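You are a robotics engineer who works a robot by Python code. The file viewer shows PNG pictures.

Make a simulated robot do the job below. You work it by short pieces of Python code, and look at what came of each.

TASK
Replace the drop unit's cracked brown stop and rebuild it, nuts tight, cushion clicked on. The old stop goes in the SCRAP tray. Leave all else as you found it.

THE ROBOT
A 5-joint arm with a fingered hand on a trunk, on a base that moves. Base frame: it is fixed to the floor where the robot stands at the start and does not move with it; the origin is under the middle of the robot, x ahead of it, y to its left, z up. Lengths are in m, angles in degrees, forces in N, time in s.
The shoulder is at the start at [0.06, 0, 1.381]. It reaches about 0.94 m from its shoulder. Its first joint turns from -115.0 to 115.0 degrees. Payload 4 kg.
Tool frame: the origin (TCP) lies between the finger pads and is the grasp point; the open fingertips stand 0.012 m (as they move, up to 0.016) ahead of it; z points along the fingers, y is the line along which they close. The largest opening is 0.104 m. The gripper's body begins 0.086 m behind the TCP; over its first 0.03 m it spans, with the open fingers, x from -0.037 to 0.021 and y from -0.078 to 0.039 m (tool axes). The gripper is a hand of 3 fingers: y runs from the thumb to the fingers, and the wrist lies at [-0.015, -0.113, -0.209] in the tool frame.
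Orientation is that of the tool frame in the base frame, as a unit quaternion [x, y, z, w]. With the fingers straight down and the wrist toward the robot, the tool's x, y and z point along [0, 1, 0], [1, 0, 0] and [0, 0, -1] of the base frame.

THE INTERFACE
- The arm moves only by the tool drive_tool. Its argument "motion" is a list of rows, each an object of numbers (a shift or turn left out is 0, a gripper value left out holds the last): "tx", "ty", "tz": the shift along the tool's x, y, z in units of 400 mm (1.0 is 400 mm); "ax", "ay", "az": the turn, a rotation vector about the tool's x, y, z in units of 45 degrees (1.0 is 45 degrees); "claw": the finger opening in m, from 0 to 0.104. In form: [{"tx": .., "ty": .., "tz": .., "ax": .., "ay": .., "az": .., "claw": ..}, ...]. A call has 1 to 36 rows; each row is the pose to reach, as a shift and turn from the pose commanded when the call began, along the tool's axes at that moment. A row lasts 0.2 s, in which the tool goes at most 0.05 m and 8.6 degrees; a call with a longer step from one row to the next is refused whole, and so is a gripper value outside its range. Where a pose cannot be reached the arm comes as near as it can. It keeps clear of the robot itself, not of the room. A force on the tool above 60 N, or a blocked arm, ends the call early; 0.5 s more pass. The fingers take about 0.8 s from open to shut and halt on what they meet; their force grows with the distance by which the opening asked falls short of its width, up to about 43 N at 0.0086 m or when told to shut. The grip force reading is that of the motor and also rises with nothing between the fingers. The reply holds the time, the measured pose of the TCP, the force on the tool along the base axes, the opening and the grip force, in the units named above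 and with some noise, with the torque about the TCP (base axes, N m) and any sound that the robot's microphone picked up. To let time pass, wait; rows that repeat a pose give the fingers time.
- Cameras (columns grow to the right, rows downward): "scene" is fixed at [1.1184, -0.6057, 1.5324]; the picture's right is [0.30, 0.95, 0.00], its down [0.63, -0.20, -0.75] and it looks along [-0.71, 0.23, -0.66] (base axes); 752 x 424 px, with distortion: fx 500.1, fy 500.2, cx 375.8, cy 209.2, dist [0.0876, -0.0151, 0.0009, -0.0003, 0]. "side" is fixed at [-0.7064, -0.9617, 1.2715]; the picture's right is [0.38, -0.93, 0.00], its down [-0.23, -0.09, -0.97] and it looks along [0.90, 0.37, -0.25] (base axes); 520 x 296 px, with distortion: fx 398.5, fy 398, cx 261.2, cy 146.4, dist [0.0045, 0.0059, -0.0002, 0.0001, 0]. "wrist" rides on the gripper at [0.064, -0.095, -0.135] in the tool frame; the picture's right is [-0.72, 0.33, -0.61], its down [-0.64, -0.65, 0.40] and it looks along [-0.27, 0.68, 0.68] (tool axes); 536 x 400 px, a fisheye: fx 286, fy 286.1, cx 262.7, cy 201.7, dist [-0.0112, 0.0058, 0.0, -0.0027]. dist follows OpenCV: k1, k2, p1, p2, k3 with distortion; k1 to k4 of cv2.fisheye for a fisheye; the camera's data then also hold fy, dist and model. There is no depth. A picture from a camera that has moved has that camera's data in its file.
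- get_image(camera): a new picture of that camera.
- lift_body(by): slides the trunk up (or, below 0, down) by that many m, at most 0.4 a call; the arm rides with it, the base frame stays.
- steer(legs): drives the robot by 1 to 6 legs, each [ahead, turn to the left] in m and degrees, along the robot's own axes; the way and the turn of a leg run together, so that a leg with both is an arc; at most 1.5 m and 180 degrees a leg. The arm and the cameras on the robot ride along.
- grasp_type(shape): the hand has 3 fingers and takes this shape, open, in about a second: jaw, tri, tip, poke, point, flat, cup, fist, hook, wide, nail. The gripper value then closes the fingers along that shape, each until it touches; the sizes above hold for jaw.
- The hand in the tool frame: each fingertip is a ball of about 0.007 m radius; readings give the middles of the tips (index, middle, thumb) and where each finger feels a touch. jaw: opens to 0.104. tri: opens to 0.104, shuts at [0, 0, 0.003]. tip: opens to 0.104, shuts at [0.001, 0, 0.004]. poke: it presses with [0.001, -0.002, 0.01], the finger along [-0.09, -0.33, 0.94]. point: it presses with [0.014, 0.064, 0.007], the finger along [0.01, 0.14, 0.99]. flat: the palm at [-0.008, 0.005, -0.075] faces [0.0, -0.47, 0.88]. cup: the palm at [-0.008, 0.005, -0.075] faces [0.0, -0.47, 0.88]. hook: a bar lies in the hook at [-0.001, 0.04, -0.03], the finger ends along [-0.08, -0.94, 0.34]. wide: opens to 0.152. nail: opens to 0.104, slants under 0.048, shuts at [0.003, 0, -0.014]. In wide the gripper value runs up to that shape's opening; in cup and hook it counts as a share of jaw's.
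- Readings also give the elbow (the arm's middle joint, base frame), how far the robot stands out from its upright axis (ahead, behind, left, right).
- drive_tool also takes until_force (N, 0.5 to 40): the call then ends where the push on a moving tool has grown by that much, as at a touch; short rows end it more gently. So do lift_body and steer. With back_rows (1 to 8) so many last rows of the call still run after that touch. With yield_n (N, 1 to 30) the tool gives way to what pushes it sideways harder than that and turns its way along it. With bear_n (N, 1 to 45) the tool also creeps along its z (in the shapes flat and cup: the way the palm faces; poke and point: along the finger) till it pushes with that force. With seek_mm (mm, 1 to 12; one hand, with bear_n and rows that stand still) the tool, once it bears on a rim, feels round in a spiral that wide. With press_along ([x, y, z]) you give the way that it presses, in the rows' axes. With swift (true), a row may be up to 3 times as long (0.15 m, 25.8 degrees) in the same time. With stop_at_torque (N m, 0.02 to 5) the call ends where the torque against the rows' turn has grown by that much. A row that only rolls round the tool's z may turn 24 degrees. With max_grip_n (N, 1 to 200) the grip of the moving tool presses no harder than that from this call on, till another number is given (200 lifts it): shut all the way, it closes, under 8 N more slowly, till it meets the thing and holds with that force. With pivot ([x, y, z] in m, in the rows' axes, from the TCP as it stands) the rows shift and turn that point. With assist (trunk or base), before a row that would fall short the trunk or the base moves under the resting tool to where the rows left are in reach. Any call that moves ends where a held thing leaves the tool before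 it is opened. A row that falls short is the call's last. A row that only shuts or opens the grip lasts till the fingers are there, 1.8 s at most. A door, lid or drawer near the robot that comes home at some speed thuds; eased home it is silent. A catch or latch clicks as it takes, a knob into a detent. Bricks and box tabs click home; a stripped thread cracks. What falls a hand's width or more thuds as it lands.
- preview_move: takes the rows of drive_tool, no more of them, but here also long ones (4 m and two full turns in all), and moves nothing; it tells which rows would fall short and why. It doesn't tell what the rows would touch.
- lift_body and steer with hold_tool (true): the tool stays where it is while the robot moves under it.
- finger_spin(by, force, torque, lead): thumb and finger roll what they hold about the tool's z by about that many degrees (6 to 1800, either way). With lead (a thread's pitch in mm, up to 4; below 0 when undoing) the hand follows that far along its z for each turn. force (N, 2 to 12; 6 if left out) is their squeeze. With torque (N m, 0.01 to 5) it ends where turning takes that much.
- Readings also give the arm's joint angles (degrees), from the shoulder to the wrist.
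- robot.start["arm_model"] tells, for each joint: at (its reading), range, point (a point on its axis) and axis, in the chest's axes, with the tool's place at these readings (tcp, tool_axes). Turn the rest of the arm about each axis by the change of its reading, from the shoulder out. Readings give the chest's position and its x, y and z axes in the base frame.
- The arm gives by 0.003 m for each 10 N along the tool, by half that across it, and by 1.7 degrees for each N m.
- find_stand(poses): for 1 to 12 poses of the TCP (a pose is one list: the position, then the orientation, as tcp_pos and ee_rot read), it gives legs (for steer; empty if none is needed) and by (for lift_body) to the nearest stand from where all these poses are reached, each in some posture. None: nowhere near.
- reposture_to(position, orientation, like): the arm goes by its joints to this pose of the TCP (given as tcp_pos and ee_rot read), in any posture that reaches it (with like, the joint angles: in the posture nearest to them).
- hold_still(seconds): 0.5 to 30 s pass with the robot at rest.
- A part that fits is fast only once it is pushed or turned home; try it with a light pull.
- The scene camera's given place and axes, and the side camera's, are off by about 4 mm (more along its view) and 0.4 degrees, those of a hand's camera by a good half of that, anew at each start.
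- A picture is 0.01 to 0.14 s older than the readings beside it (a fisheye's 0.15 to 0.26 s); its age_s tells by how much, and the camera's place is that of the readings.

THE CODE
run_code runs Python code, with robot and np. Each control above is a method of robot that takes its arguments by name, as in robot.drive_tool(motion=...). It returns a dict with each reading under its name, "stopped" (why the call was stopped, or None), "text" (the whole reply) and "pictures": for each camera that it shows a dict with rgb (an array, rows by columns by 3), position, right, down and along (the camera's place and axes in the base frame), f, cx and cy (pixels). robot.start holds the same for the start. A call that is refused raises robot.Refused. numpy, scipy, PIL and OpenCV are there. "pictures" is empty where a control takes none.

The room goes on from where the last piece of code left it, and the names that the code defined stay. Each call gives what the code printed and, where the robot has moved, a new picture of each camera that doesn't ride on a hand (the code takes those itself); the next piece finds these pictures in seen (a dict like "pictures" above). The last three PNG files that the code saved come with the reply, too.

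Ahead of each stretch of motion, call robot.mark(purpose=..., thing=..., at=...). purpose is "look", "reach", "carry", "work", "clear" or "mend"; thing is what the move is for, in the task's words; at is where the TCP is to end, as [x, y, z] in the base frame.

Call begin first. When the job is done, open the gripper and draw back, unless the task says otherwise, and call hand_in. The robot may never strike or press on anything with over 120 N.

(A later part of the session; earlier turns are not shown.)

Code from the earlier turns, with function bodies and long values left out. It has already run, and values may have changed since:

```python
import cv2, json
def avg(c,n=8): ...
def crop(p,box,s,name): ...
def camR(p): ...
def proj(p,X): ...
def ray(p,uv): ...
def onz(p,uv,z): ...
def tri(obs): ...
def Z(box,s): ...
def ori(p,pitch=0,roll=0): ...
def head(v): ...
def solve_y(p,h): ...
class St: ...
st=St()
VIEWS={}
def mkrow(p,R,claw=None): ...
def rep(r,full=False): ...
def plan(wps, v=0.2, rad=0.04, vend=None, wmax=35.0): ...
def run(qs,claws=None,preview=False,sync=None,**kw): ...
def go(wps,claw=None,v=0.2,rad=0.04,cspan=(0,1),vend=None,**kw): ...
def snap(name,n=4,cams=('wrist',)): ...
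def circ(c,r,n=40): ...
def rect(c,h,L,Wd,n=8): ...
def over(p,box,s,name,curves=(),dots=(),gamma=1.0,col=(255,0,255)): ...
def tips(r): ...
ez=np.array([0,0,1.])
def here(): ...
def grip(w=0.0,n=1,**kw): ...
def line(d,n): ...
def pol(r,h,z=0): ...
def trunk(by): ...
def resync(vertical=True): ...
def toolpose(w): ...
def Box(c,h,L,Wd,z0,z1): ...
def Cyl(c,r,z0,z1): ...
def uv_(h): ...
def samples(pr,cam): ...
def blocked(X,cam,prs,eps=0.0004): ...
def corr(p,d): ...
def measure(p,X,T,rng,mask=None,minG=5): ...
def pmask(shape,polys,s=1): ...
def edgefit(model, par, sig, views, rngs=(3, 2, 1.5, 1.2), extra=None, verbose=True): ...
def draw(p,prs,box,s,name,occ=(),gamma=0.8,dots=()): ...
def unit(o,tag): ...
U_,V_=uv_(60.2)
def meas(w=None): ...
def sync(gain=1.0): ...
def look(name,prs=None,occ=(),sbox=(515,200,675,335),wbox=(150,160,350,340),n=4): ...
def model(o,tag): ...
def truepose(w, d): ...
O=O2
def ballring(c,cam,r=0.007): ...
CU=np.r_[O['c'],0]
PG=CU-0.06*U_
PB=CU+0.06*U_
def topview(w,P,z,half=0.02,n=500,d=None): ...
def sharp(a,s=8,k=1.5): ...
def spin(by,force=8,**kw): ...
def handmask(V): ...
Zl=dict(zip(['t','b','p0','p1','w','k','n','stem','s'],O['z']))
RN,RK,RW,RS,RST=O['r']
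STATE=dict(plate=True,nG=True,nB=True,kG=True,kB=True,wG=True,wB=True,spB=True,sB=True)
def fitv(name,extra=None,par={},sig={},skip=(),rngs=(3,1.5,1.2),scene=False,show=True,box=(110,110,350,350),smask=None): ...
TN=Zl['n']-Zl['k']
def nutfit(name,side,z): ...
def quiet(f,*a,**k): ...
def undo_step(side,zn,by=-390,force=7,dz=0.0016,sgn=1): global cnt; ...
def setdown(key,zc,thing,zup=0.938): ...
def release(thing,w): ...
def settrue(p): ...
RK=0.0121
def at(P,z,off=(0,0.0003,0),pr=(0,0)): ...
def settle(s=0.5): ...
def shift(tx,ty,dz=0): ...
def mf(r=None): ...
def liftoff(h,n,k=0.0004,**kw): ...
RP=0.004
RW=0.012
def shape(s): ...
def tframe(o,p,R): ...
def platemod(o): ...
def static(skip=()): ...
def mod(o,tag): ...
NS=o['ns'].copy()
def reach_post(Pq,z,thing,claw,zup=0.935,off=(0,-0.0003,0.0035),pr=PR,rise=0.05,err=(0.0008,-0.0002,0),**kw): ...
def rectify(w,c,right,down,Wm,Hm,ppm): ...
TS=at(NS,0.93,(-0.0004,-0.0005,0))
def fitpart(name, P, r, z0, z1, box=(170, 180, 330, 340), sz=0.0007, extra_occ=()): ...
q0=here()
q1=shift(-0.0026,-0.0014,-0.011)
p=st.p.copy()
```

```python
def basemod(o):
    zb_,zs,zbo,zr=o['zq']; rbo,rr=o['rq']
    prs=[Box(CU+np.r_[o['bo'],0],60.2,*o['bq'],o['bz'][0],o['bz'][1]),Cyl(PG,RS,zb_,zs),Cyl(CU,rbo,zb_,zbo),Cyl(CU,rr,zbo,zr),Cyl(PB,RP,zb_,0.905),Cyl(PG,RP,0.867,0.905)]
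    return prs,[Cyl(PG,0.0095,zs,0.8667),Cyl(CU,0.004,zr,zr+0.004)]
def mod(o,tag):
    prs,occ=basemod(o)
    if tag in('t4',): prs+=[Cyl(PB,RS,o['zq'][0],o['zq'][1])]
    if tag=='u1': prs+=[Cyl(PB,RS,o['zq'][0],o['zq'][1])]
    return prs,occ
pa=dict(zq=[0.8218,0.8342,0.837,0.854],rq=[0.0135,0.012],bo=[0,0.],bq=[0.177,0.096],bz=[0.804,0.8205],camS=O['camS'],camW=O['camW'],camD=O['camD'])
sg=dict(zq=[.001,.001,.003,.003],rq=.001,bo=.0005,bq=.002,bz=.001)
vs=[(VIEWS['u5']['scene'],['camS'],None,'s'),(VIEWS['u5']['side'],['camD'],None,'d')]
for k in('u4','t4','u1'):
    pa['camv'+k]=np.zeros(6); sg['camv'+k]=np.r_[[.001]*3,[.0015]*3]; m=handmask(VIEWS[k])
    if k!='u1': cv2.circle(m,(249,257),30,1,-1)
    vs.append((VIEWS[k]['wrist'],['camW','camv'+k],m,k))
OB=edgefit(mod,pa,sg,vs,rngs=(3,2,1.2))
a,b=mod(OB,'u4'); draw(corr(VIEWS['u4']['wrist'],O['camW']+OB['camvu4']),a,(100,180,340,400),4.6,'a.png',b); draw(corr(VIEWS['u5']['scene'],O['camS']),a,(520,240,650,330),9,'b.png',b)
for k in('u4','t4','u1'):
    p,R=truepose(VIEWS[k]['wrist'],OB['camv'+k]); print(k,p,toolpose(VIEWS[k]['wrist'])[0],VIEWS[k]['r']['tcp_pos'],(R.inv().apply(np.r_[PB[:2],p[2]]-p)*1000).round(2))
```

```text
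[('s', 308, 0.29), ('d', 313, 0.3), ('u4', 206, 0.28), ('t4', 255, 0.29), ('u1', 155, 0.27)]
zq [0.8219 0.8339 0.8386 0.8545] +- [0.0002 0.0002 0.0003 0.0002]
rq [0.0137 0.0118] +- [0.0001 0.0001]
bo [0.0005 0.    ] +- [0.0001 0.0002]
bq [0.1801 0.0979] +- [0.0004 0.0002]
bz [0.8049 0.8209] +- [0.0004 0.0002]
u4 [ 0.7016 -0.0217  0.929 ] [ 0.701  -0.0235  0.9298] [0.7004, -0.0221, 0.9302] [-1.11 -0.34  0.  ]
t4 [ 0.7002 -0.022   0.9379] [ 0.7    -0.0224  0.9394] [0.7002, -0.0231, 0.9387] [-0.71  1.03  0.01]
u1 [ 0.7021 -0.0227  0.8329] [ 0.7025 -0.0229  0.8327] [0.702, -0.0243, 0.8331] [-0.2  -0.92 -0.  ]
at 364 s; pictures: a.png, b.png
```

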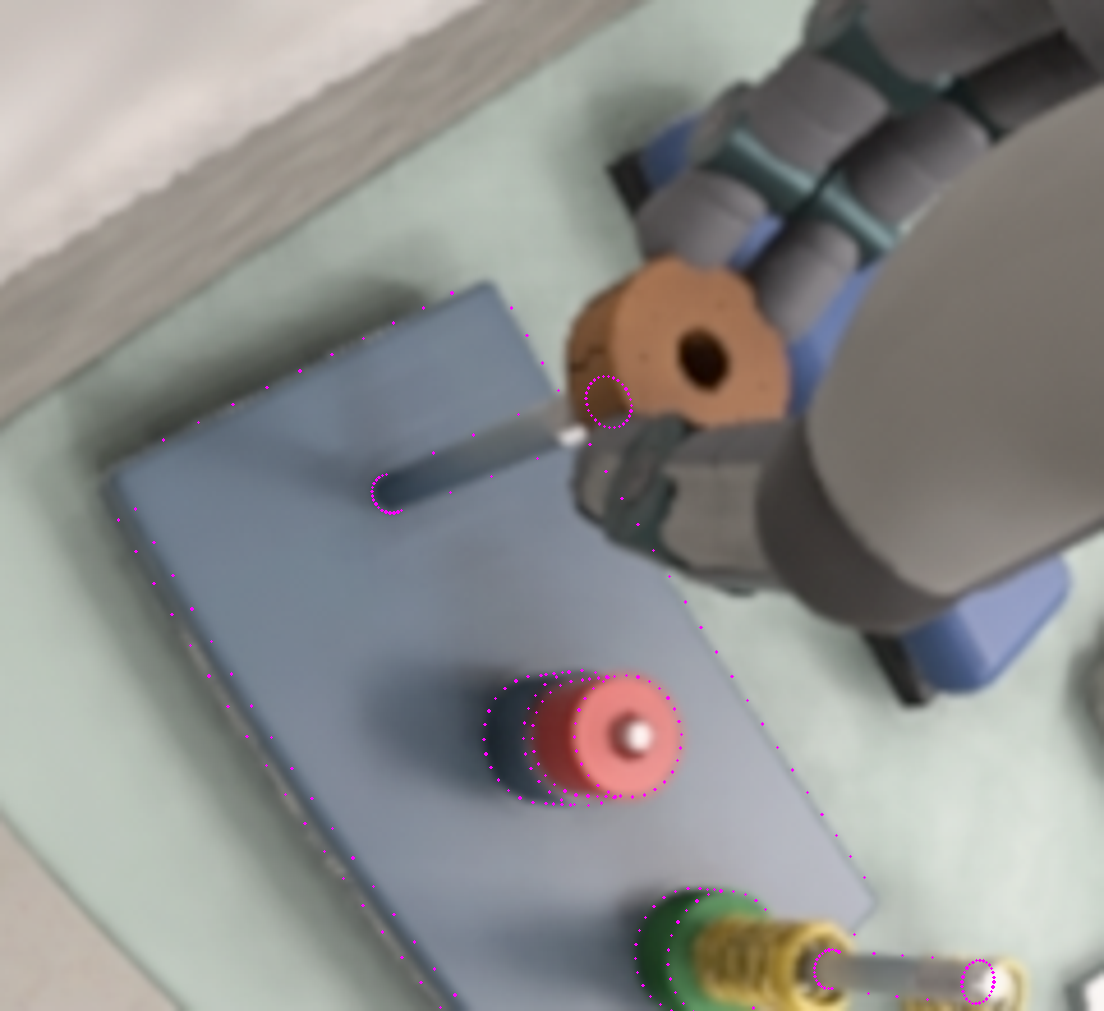

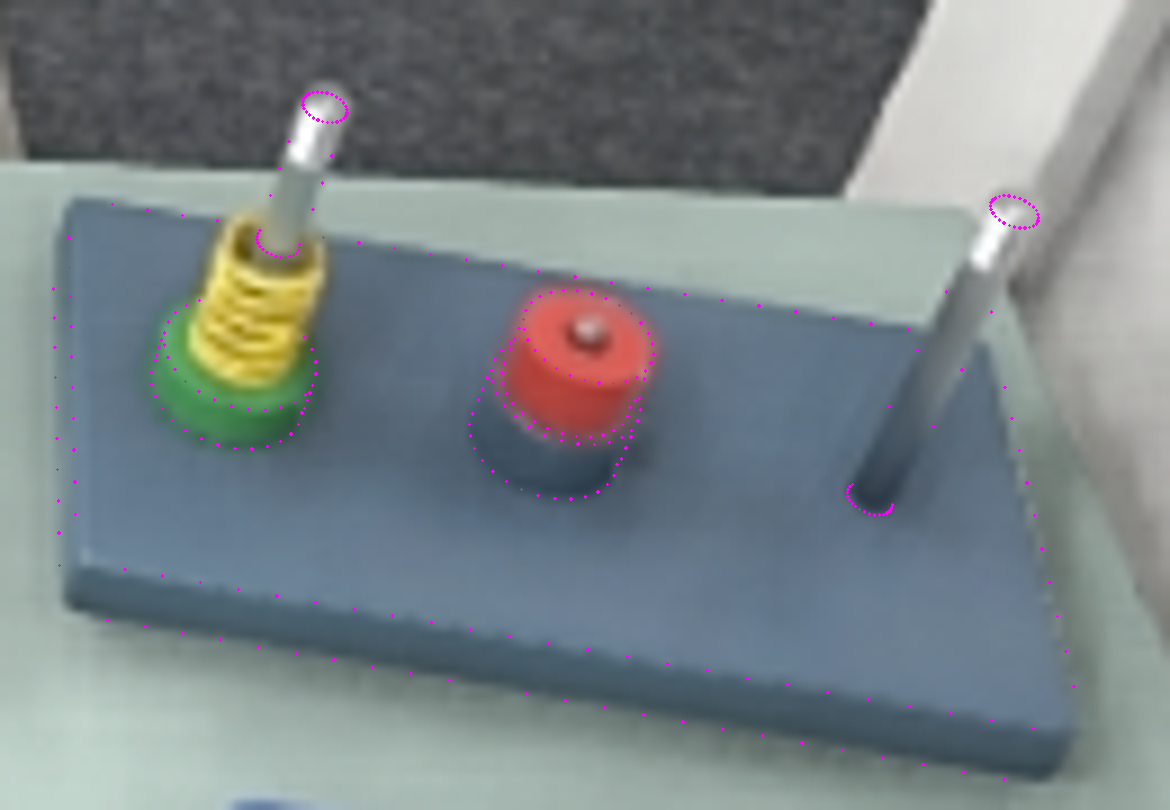

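```python
Zl['b']=0.8219; Zl['s']=0.8339
def static(skip=()):
    s={k:(v and k not in skip) for k,v in STATE.items()}
    prs,occ=basemod(OB); posts=prs[4:]; prs=prs[:4]
    if s['plate']: prs+=[Box(CU,60.2,*O['plate'],Zl['p0'],Zl['p1']),Cyl(CU,RST,Zl['p1'],Zl['stem'])]
    if s['sB']: prs+=[Cyl(PB,RS,Zl['b'],Zl['s'])]
    if s['spB']: occ+=[Cyl(PB,0.0095,Zl['s'],Zl['p0'])]
    for k,Pq in(('G',PG),('B',PB)):
        z0=0.867 if k=='G' or s['spB'] else (Zl['s'] if s['sB'] else Zl['b'])
        if s['w'+k]: prs+=[Cyl(Pq,RW,Zl['p1'],Zl['w'])]; z0=Zl['w']
        if s['k'+k]: prs+=[Cyl(Pq,RK,Zl['w'],Zl['k'])]; z0=Zl['k']
        if s['n'+k]: prs+=[Cyl(Pq,RN,Zl['n']-TN,Zl['n'])]; z0=Zl['n']
        if z0<0.9 and 'n'+k not in skip: prs+=[Cyl(Pq,RP,z0,0.905)]
    return prs,occ
def align(name,Pq,r,th,ztool,rh=0.0046,sz=0.0006,box=(130,150,330,350),scene=False):
    # ztool: height of the part's top above the TCP
    V=VIEWS[name]; p0,R0_=toolpose(V['wrist']); zc=(p0[2]+V['r']['tcp_pos'][2])/2
    def ex(o):
        p,R=truepose(V['wrist'],o['camv']); z=p[2]+o['zt']; c=(p+R.apply([o['ct'][0],o['ct'][1],-o['zt']]))
        return [Cyl(c,r,z-th,z),Cyl(c,rh,z,z+0.0002)]
    o=fitv(name,ex,dict(ct=[0,-0.0005],zt=ztool),dict(ct=.002,zt=sz),box=box,scene=scene,rngs=(3,2,1.2))
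    c=ex(o)[0][1]; e=Pq[:2]-c; print('part axis',c,'move needed (mm)',(e*1000).round(2),'part bottom',ex(o)[0][3]); return e,o
def carry_to_post(Pq,z,off,zup=0.94,err=(0.0008,-0.0003,0),pr=None,v=0.18):
    pr=st.pr if pr is None else pr
    T=at(Pq,z,off,pr)-np.array(err); p=st.p.copy(); a=np.r_[p[:2],zup]; b=np.r_[T[:2],zup]; ua=(a-CU)@U_; ub=(b-CU)@U_
    f=np.clip((-0.105-ua)/(ub-ua),0.15,0.9); wp=[]
    if p[2]<0.85: wp.append((np.r_[p[:2],p[2]+0.045],st.pr))
    return go(wp+[(a+(b-a)*f,pr),(b,pr),(T,pr)],rad=[0.025,0.04,0.012][-(len(wp)+2):],v=v)
carry_to_post(PB,0.925,(0.0011,-0.0003,0),err=(0.0012,0.0006,0))
settle()
V=look('x1',n=6,sbox=(570,190,690,320)); e,o=align('x1',PB,RS,0.012,0.001)
```

```text
t 367.2 tcp [ 0.7015 -0.0224  0.9249] d(mm) [ 1.3  2.1 -0.1] dR [-0.  -0.2  0.3] F [0.7, -0.4, 0.7] T [-0.02, -0.03, -0.02] w 0.0205 g 11.0 stop None
    fingertips: [[0.0085, 0.0175, 0.0036], [-0.0079, 0.0169, 0.0031], [0.0003, -0.018, 0.0036]]
    touch: [[0.0076, 0.0139, 0.004], [-0.0063, 0.0128, 0.0041], [0.0007, -0.0131, 0.0033]]
    joints allow a turn about the tool's z of: [0.0, 0.0]
t 367.7 tcp [ 0.7016 -0.0223  0.9248] d(mm) [ 1.4  2.2 -0.2] dR [-0.  -0.2  0.3] F [0.4, 0.2, 0.3] T [0.01, -0.02, 0.0] w 0.0205 g 11.5 stop None
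    mean force: [0.16, 0.01, -0.36]
    fingertips: [[0.0085, 0.0175, 0.0036], [-0.0079, 0.0169, 0.0031], [0.0003, -0.018, 0.0036]]
    touch: [[0.0077, 0.0142, 0.0039], [-0.0059, 0.0132, 0.0045], [0.0005, -0.013, 0.0032]]
cam-derived tcp [ 0.7007 -0.0228  0.9244]
[('w', 275, 0.28)]
ct [ 0.0012 -0.0002] +- [0.0003 0.0004]
zt 0.0011504172520993609 +- [0.0005]
true tcp [ 0.7013 -0.0216  0.9247] true-cmd [ 1.1  2.9 -0.3] tilt [ 0.   -0.04 -0.09]
post B in tool (mm) [-1.19 -0.06]
part axis [ 0.7012 -0.0204] move needed (mm) [-0.   -2.41] part bottom 0.9138209522758854
at 368 s; pictures: scene, side, b.png, a.png
```

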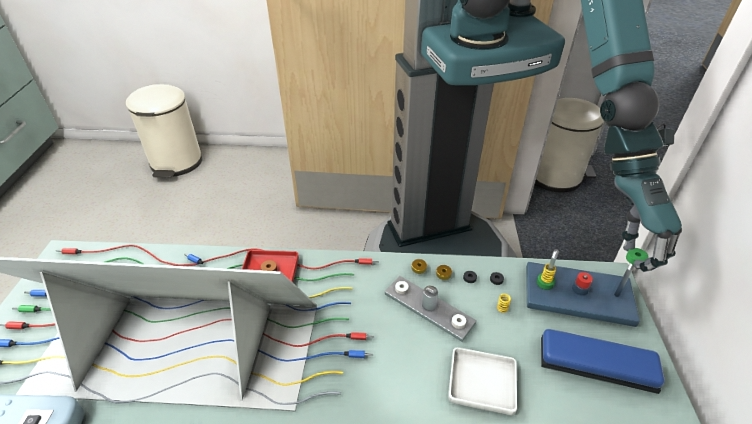

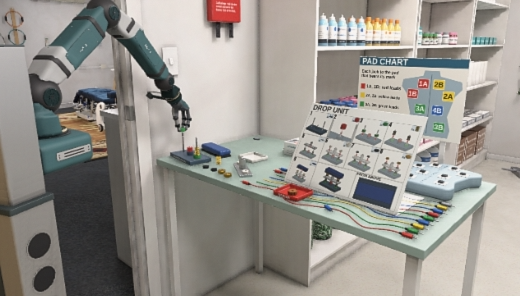

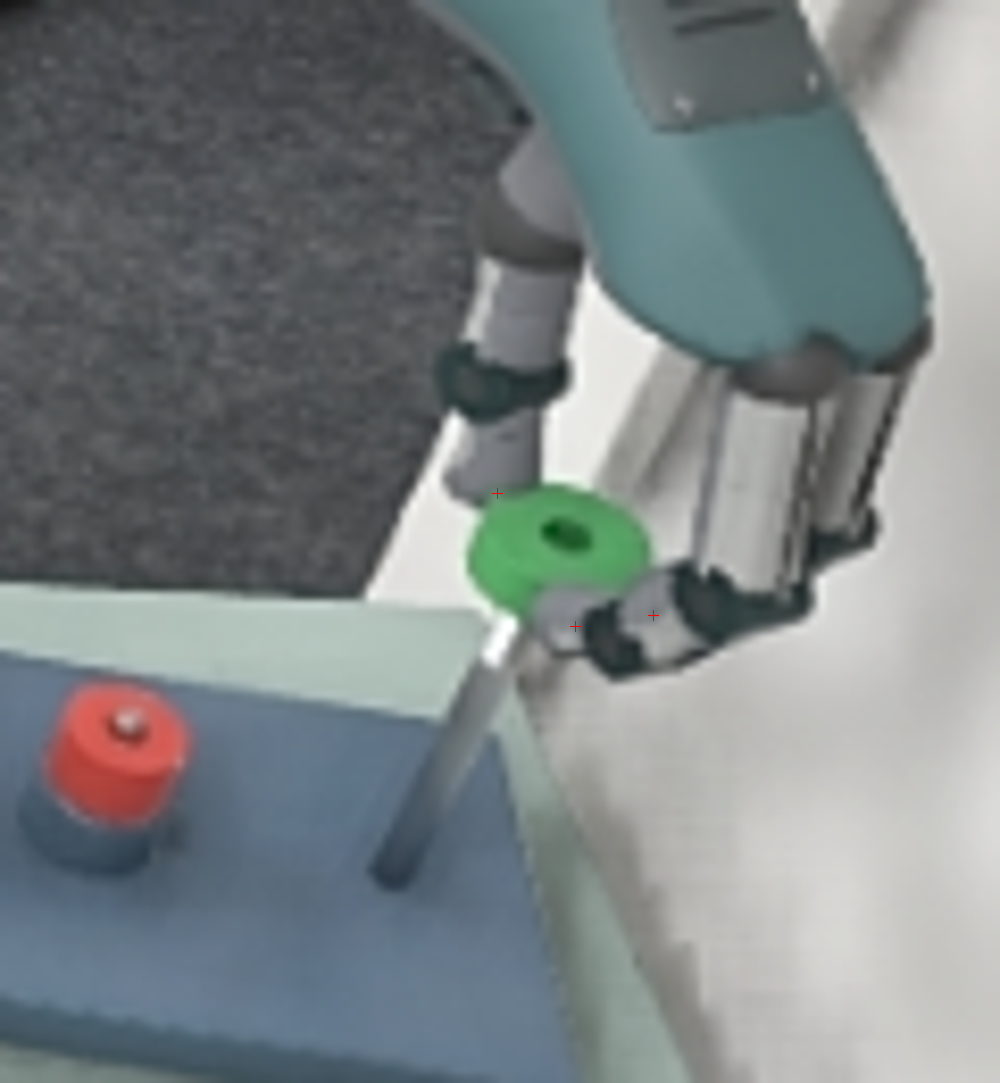

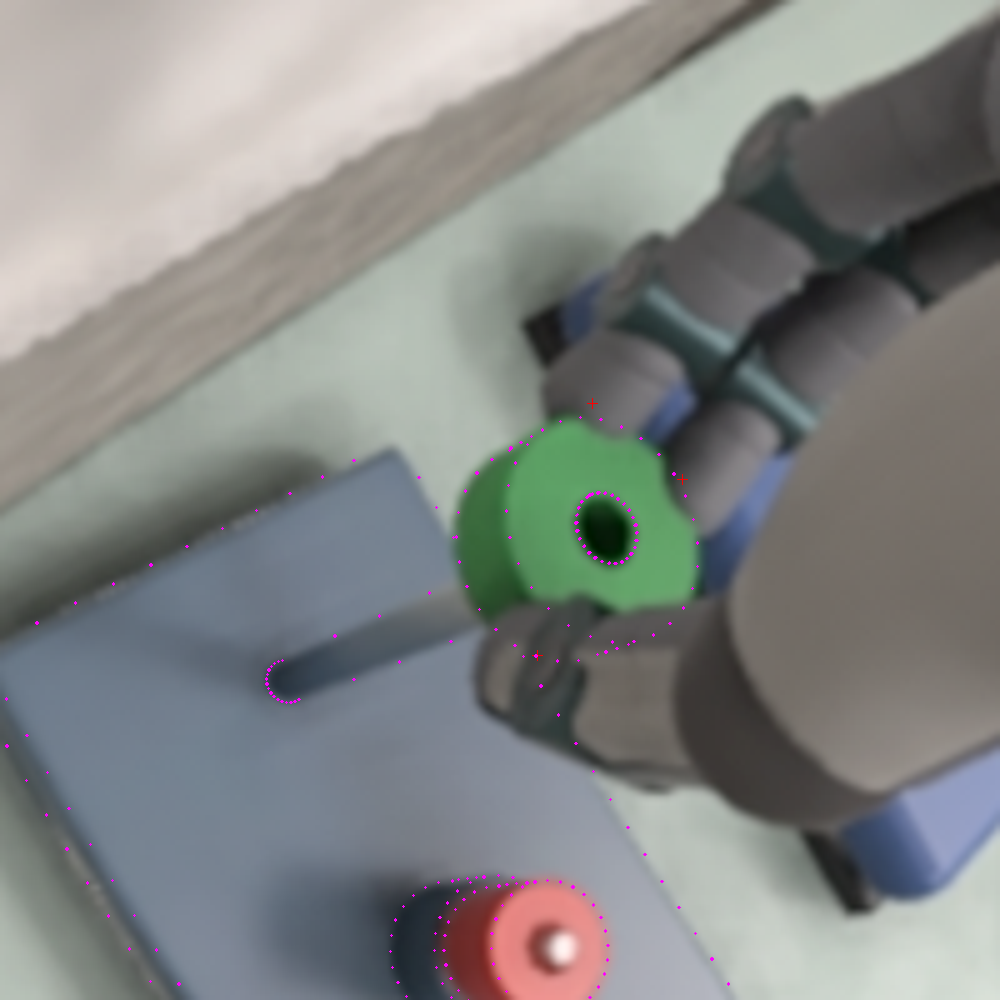

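```python
def feed(e,depth,n=6,f=3,pre=0.002):
    q=here()+np.r_[e,-pre,0,0]
    run([q])
    return run(line([0,0,-(depth-pre)],n),until_force=f)
r=feed(e,0.024)
V=look('x2',n=4,sbox=(570,190,690,320),wbox=(170,180,330,340))
```

```text
t 368.2 tcp [ 0.6983 -0.0248  0.9224] d(mm) [-1.9  2.1 -0.6] dR [-0.2 -0.2  0.4] F [0.0, 0.0, 0.7] T [0.01, -0.01, 0.01] w 0.0205 g 11.5 stop None
    fingertips: [[0.0085, 0.0175, 0.0036], [-0.0079, 0.0169, 0.0031], [0.0003, -0.018, 0.0036]]
    touch: [[0.0077, 0.0137, 0.004], [-0.0065, 0.0134, 0.0049], [0.0007, -0.0127, 0.0027]]
    joints allow a turn about the tool's z of: [0.0, 0.0]
t 369.8 tcp [ 0.6998 -0.0255  0.9012] d(mm) [-0.4  1.4  0.2] dR [-0.2  0.   0.4] F [0.5, -0.5, -0.1] T [-0.02, 0.0, -0.03] w 0.0208 g 11.1 stop None
    fingertips: [[0.0086, 0.0182, 0.0042], [-0.0079, 0.0169, 0.0031], [0.0003, -0.018, 0.0036]]
    touch: [[0.0081, 0.0144, 0.0043], [-0.0062, 0.0128, 0.0042], [0.0012, -0.0126, 0.0035]]
    joints allow a turn about the tool's z of: [0.0, 0.0]
cam-derived tcp [ 0.6991 -0.0247  0.9006]
at 370 s; pictures: scene, side, a.png, b.png
```

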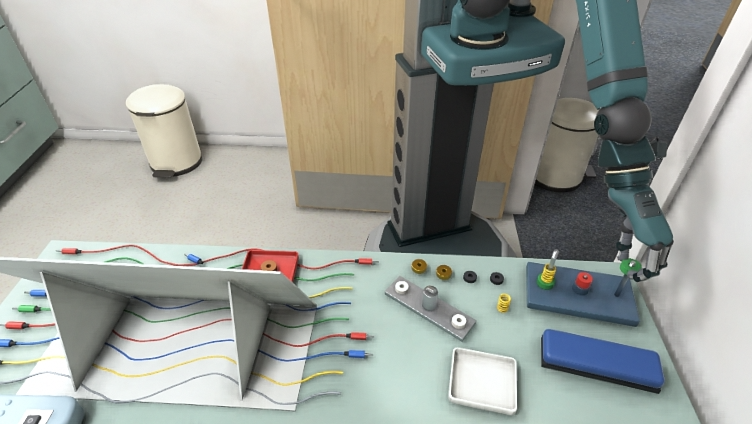

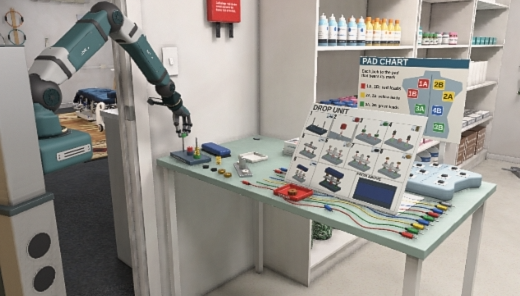

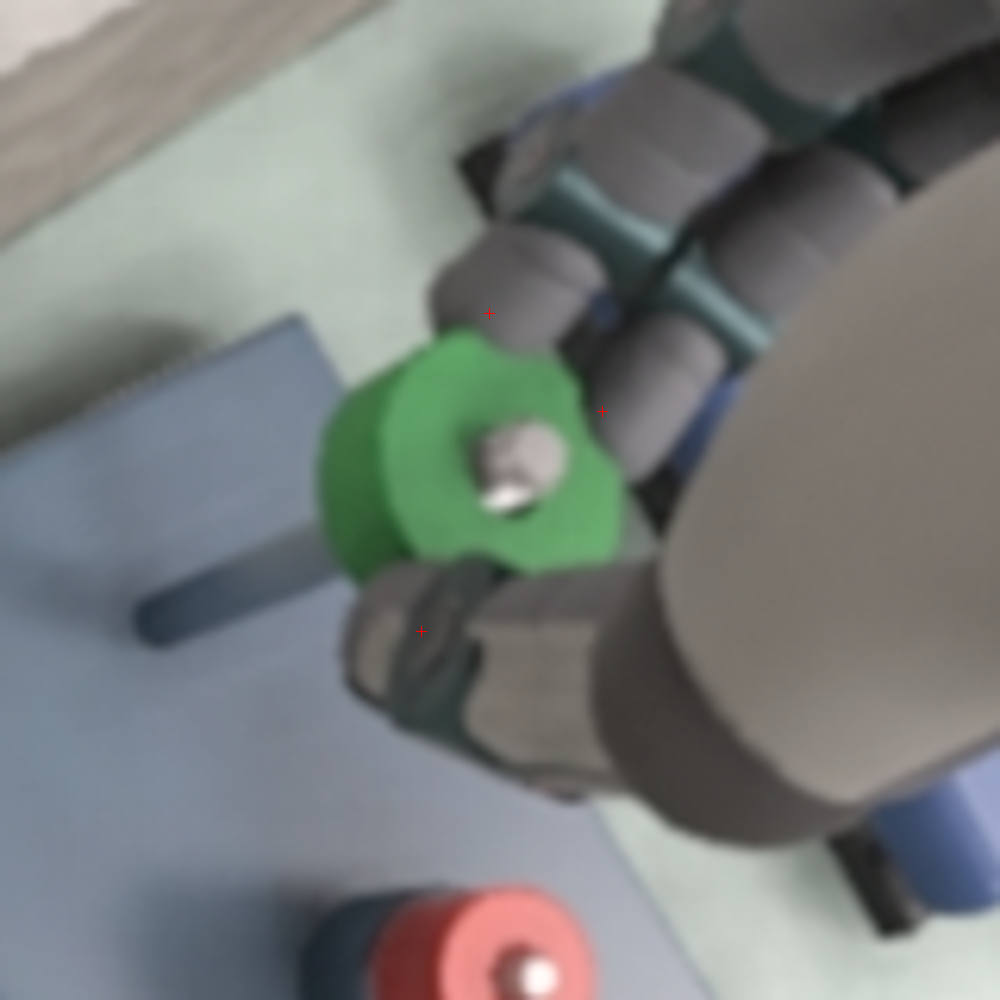

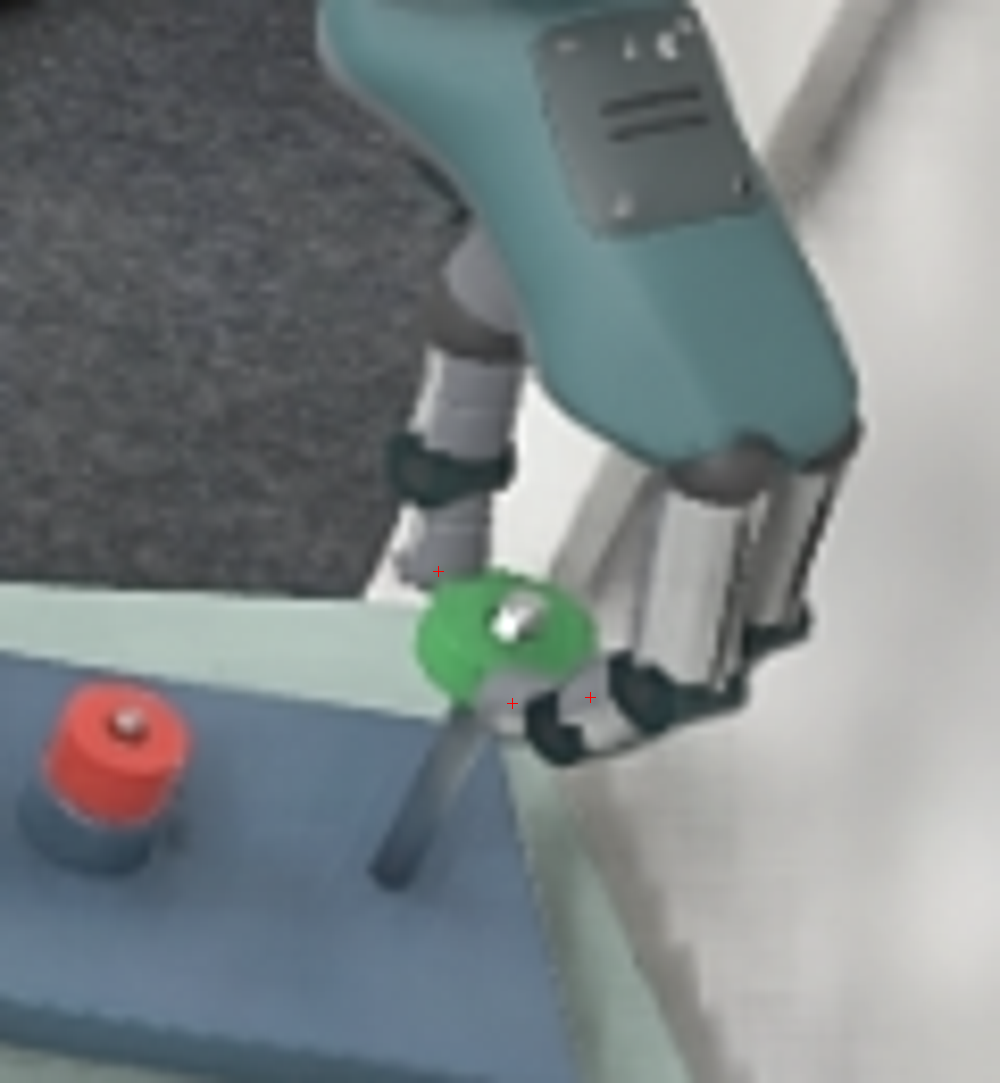

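```python
p=st.p.copy()+[0.0007,0.0003,0]
go([np.r_[p[:2],0.841]],v=0.06)
r=run(line([0,0,-0.012],5),until_force=4)
STATE['sB']=True
V=look('x3',n=4,sbox=(570,210,690,340)); o=fitv('x3',lambda o:[Cyl(PB,RS,o['z']-0.012,o['z'])],dict(z=0.834),dict(z=.002),skip=('sB',),box=(150,170,330,350))
```

```text
t 371.4 tcp [ 0.6997 -0.0244  0.8409] d(mm) [-1.2  2.2 -0.1] dR [-0.2  0.   0.3] F [0.6, -1.2, -0.6] T [0.02, 0.04, 0.0] w 0.0212 g 10.7 stop None
    fingertips: [[0.0086, 0.0182, 0.0042], [-0.0079, 0.0169, 0.0031], [0.0012, -0.0177, 0.003]]
    touch: [[0.0084, 0.0138, 0.0043], [-0.0057, 0.0128, 0.0034], [0.0019, -0.0135, 0.003]]
    joints allow a turn about the tool's z of: [0.0, 0.0]
t 373.0 tcp [ 0.7002 -0.0259  0.8341] d(mm) [-0.7  0.7  5.1] dR [-0.2 -0.2  0.3] F [-1.0, 0.0, 1.7] T [-0.02, -0.01, -0.01] w 0.0209 g 10.4 stop stopped in row 5: the force on the tool changed by as much as was asked; the commanded pose now lies on the row's line, as far along as the tool got
    fingertips: [[0.0101, 0.0178, 0.0048], [-0.0079, 0.0169, 0.0031], [0.0012, -0.0177, 0.003]]
    touch: [[0.0077, 0.0138, 0.0039], [-0.0056, 0.0137, 0.004], [0.0024, -0.0124, 0.003]]
    joints allow a turn about the tool's z of: [0.0, 0.0]
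    stopped in row 5: the force on the tool changed by as much as was asked; the commanded pose now lies on the row's line, as far along as the tool got
cam-derived tcp [ 0.702  -0.025   0.8335]
[('w', 144, 0.29)]
z 0.8340584060941821 +- [0.0004]
true tcp [ 0.7019 -0.0245  0.833 ] true-cmd [ 1.   2.1 -1.1] tilt [-0.15 -0.08  0.02]
post B in tool (mm) [ 1.65 -0.87]
at 373 s; pictures: scene, side, b.png, a.png
```

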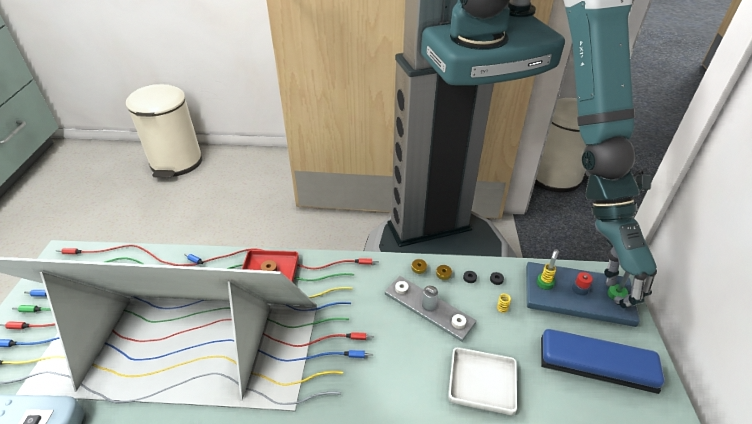

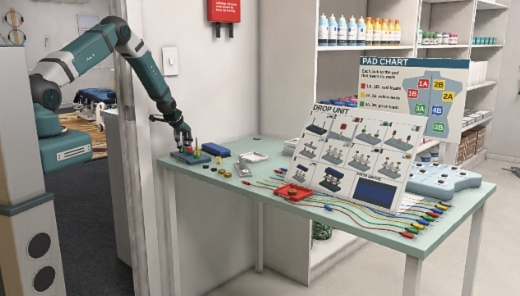

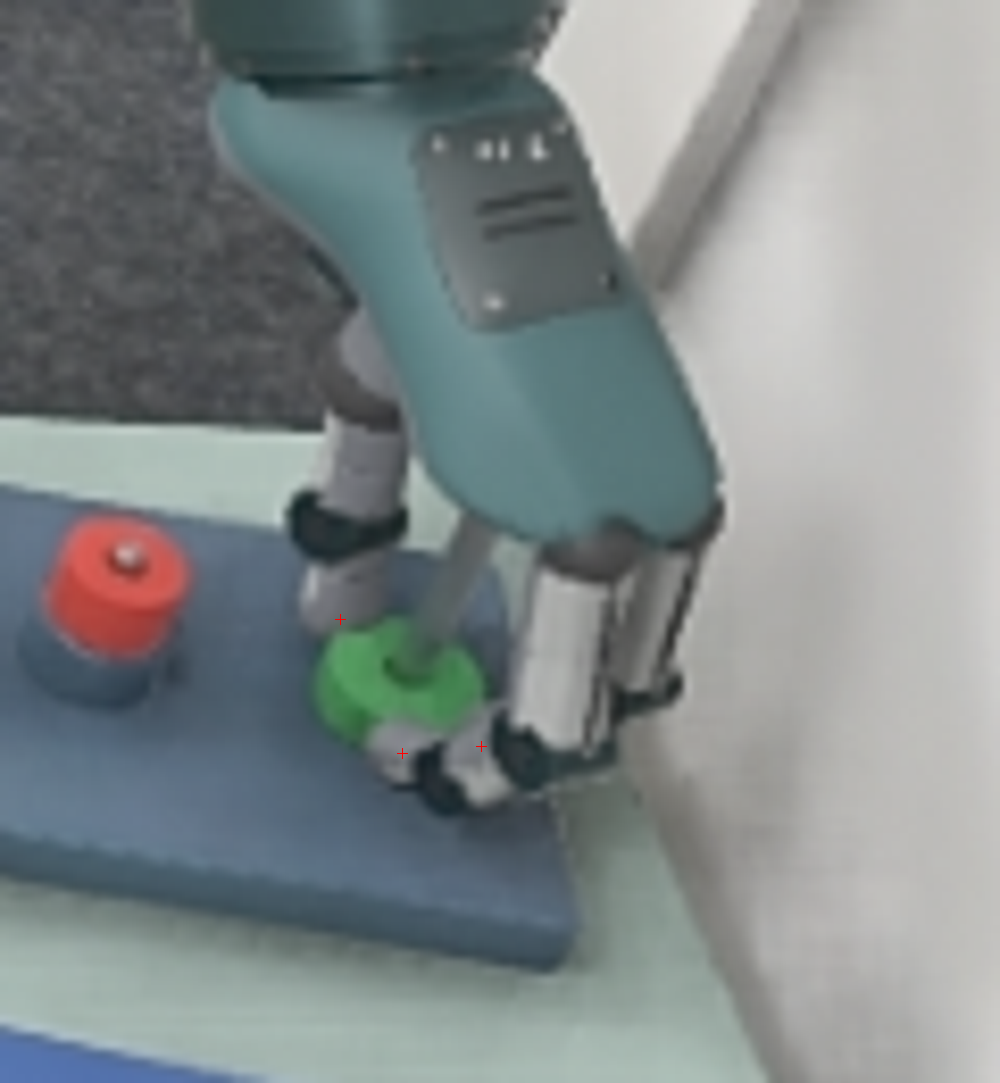

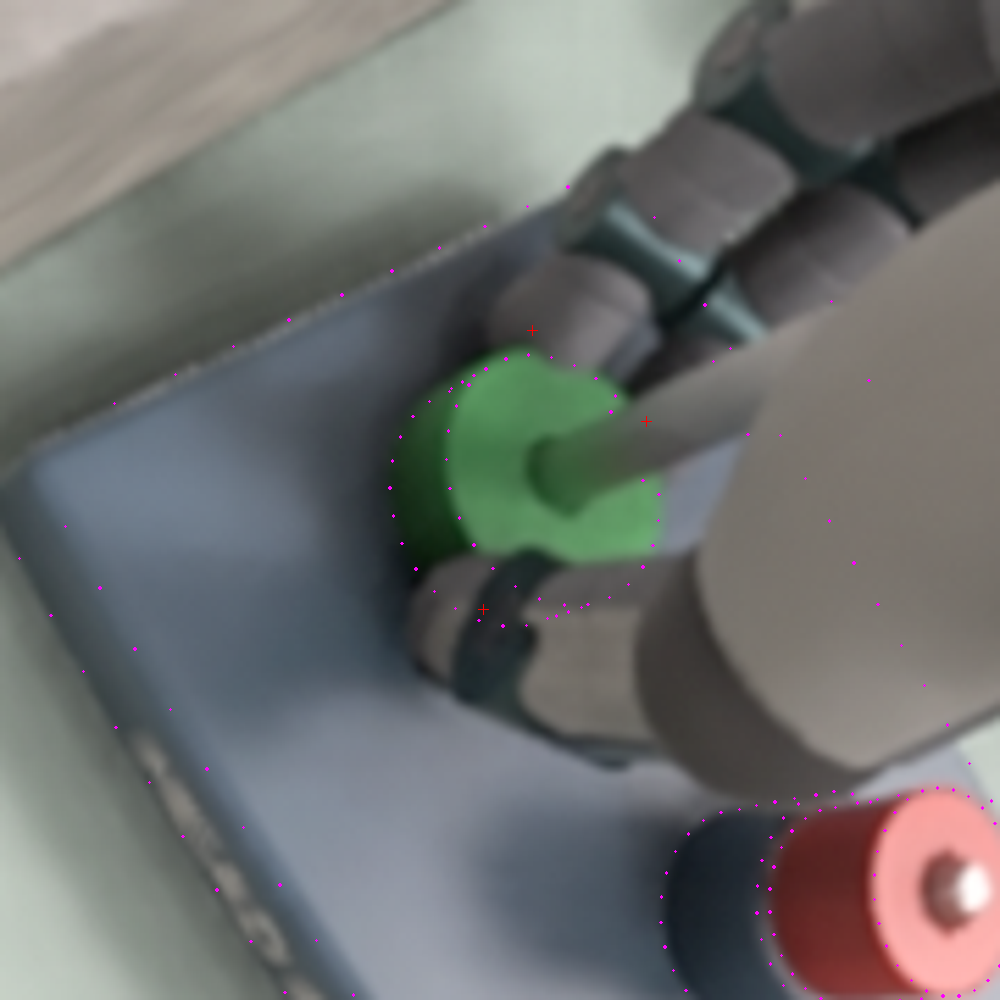

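```python
settrue([st.p[0]+0.0003,st.p[1]+0.002,0.8335])
release('new stop',0.040)
def from_post(T,thing,claw,zup=0.938,pr=None,v=0.18):
    pr=st.pr if pr is None else pr
    robot.mark(purpose='reach',thing=thing,at=list(map(float,T)))
    p=st.p.copy(); a=np.r_[p[:2],max(zup,p[2]+0.01)]; b=np.r_[T[:2],zup]; ua=(a-CU)@U_; ub=(b-CU)@U_
    f=np.clip((ua+0.10)/(ua-ub),0.05,0.85)
    return go([(a,st.pr),(a+(b-a)*f,pr),(np.r_[T[:2],T[2]+0.05],pr),(T,pr)],rad=[0.014,0.035,0.025],v=v,claw=claw,cspan=(0.3,0.6))
T=np.array([0.6567,-0.2172,0.8225])
from_post(T,'spring',0.036)
settle()
V=look('y1',n=4,sbox=(440,230,560,340),wbox=(170,180,330,340)); over(VIEWS['t5']['wrist'],(170,180,330,340),6.25,'c.png',gamma=0.8)
d,o=fitpart('y1',T,0.0092,0.8026,0.8346)
```

```text
t 374.3 tcp [ 0.7002 -0.026   0.8336] d(mm) [-1.  -1.4  0.1] dR [-0.2 -0.2  0.1] F [0.6, 0.8, -0.2] T [-0.03, 0.01, 0.01] w 0.0413 g 0.1 stop None
    mean force: [0.41, -0.01, 0.29]
    fingertips: [[0.0096, 0.0268, 0.0042], [-0.0081, 0.0267, 0.0038], [-0.0004, -0.0285, 0.0032]]
    joints allow a turn about the tool's z of: [0.0, 0.0]
t 377.3 tcp [ 0.6551 -0.2181  0.8219] d(mm) [-1.6 -0.9 -0.6] dR [-0.  -0.2 -0.1] F [-0.7, -0.6, 0.7] T [-0.01, 0.0, 0.0] w 0.0378 g 0.1 stop None
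    fingertips: [[0.0082, 0.0252, 0.0036], [-0.0087, 0.0248, 0.0034], [-0.0004, -0.0255, 0.0028]]
    joints allow a turn about the tool's z of: [0.0, 0.0]
t 377.8 tcp [ 0.6549 -0.218   0.8221] d(mm) [-1.8 -0.8 -0.4] dR [-0.  -0.2 -0.1] F [0.6, -0.6, -0.2] T [-0.01, 0.01, -0.01] w 0.0378 g 0.1 stop None
    mean force: [-0.04, 0.02, -0.13]
    fingertips: [[0.0082, 0.0252, 0.0036], [-0.0087, 0.0248, 0.0034], [-0.0004, -0.0255, 0.0028]]
cam-derived tcp [ 0.6555 -0.2176  0.8221]
[('w', 25, 0.25)]
c [ 0.6561 -0.218 ] +- [0.0004 0.0005]
dz 0.00017924756394404324 +- [0.0007]
cam tcp [ 0.6555 -0.2176  0.8221] part in tool (mm) [-0.09  0.68]
at 378 s; pictures: scene, side, b.png, c.png, a.png
```

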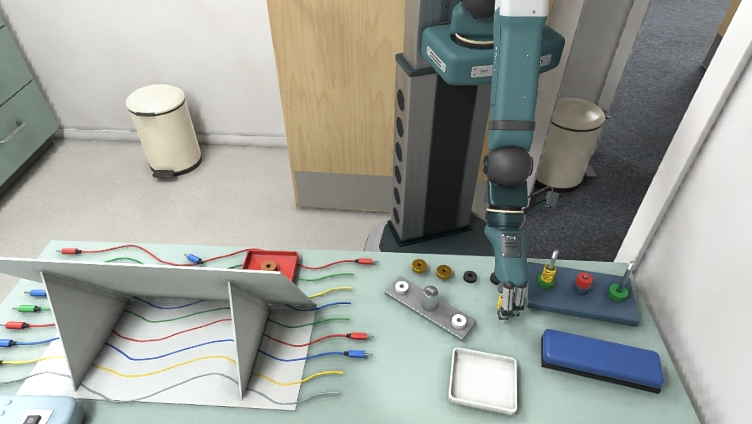

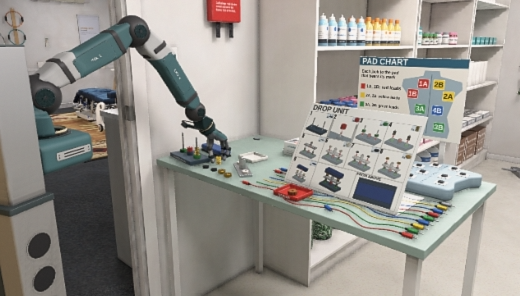

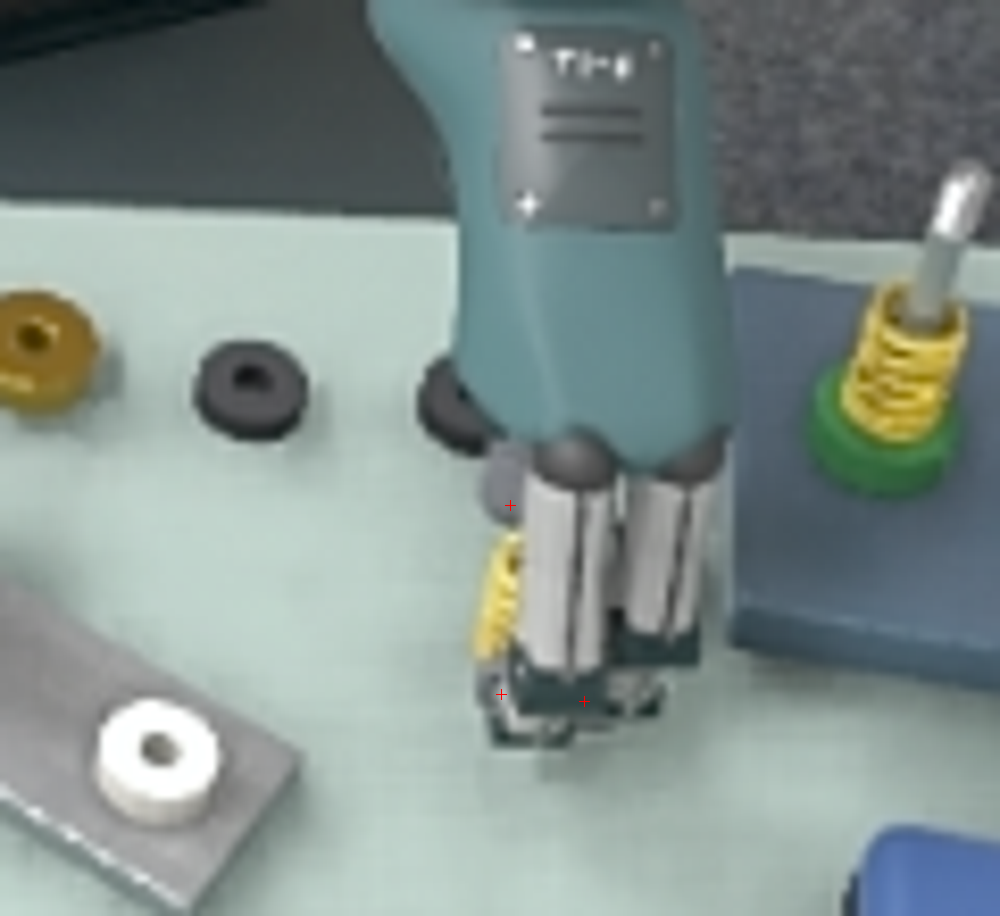

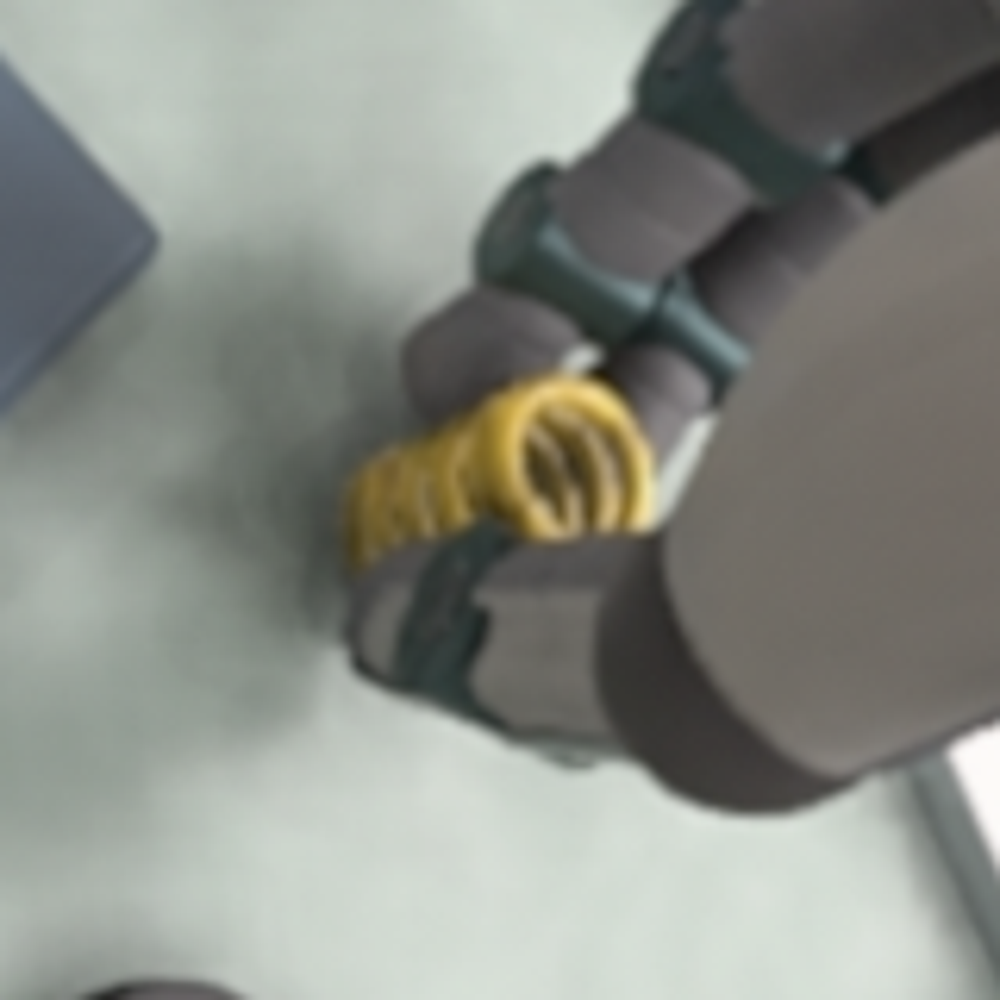

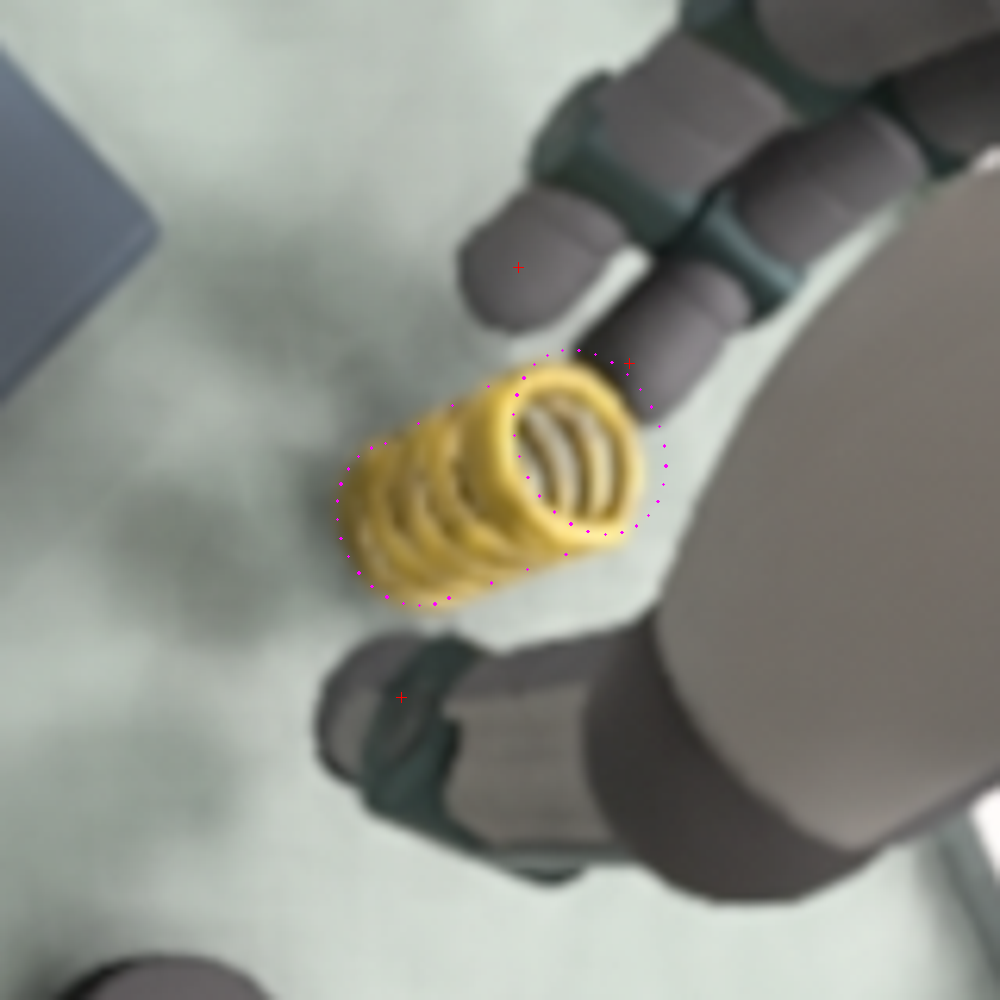

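```python
run([shift(0.0008,0.0016,-0.0005)],[0.028]); grip(0.0,max_grip_n=6)
snap('y2',3); over(VIEWS['y2']['wrist'],(170,180,330,340),6.25,'c.png',gamma=0.8)
assert st.r['gripper_width']>0.005 and 'touch' in st.r
robot.mark(purpose='carry',thing='spring',at=at(PB,0.853).tolist())
carry_to_post(PB,0.932,(-0.0005,-0.0003,0),zup=0.946,err=(0.0,0.0,0))
settle()
V=look('y3',n=6,sbox=(570,190,690,320)); 
def align2(name,Pq,r,th,ztool,**k):
    V=VIEWS[name]
    def ex(o):
        p,R=truepose(V['wrist'],o['camv']); z=p[2]+o['zt']; c=(p+R.apply([o['ct'][0],o['ct'][1],-o['zt']])); c2=(p+R.apply([o['cb'][0],o['cb'][1],-o['zt']+th]))
        return [Cyl(c,r,z-0.003,z),Cyl(c2,r,z-th,z-th+0.008)]
    o=fitv(name,ex,dict(ct=[0,-0.0005],cb=[0,-0.0005],zt=ztool),dict(ct=.001,cb=.001,zt=.0004),box=(130,150,330,350),rngs=(3,2,1.2))
    c=ex(o)[1][1]; e=Pq[:2]-c; print('part bottom axis',c,'move needed (mm)',(e*1000).round(2)); return e,o
e,o=align2('y3',PB,0.0092,0.030,0.011)
```

```text
t 378.5 tcp [ 0.6562 -0.2185  0.8233] d(mm) [-2.3 -1.5  1.3] dR [ 0.   0.  -0.2] F [0.5, -0.1, 0.3] T [0.0, 0.0, 0.01] w 0.0311 g 7.9 stop None
    fingertips: [[0.0075, 0.0233, 0.0037], [-0.0089, 0.0214, 0.0038], [-0.0001, -0.022, 0.0033]]
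    joints allow a turn about the tool's z of: [0.0, 0.0]
t 380.0 tcp [ 0.6564 -0.2185  0.8234] d(mm) [-2.1 -1.5  1.4] dR [-0.  -0.2 -0.2] F [0.1, -0.2, 0.7] T [0.03, 0.02, 0.0] w 0.0156 g 5.0 stop None
    mean force: [0.12, 0.02, 0.13]
    fingertips: [[0.0089, 0.0136, 0.0038], [-0.009, 0.0129, 0.0043], [-0.0002, -0.0156, 0.0023]]
    touch: [[0.0055, 0.0089, 0.0041], [-0.0053, 0.0082, 0.0039], [0.0004, -0.0095, 0.0023]]
    joints allow a turn about the tool's z of: [0.0, 0.0]
t 382.7 tcp [ 0.7014 -0.0228  0.9336] d(mm) [-0.1 -0.5  1.6] dR [-0.2  0.   0. ] F [-0.1, 0.4, -0.9] T [0.02, 0.0, 0.01] w 0.0135 g 5.9 stop None
    fingertips: [[0.0089, 0.0136, 0.0038], [-0.0089, 0.012, 0.0038], [0.0015, -0.0151, 0.0011]]
    touch: [[0.0047, 0.0087, 0.0044], [-0.0046, 0.0077, 0.0033], [0.0003, -0.0093, 0.0026]]
    joints allow a turn about the tool's z of: [0.0, 0.0]
t 383.2 tcp [ 0.7016 -0.0227  0.9333] d(mm) [ 0.1 -0.4  1.3] dR [-0.1 -0.1  0. ] F [-0.1, 0.2, 0.2] T [-0.01, -0.04, -0.03] w 0.0135 g 5.8 stop None
    mean force: [0.14, -0.11, -0.22]
    fingertips: [[0.0089, 0.0136, 0.0038], [-0.0089, 0.012, 0.0038], [0.0015, -0.0151, 0.0011]]
    touch: [[0.0052, 0.0087, 0.0037], [-0.0049, 0.0075, 0.0031], [-0.0003, -0.009, 0.003]]
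cam-derived tcp [ 0.7028 -0.022   0.9331]
[('w', 284, 0.29)]
ct [-0.0008  0.    ] +- [0.0005 0.0008]
cb [ 0.0005 -0.0006] +- [0.0002 0.0003]
zt 0.011093709260153638 +- [0.0004]
true tcp [ 0.7025 -0.0219  0.9326] true-cmd [1.  0.4 0.6] tilt [-0.1   0.03 -0.08]
post B in tool (mm) [-0.94 -1.3 ]
part bottom axis [ 0.702  -0.0214] move needed (mm) [-0.79 -1.41]
at 383 s; pictures: scene, side, c.png, b.png, a.png
```

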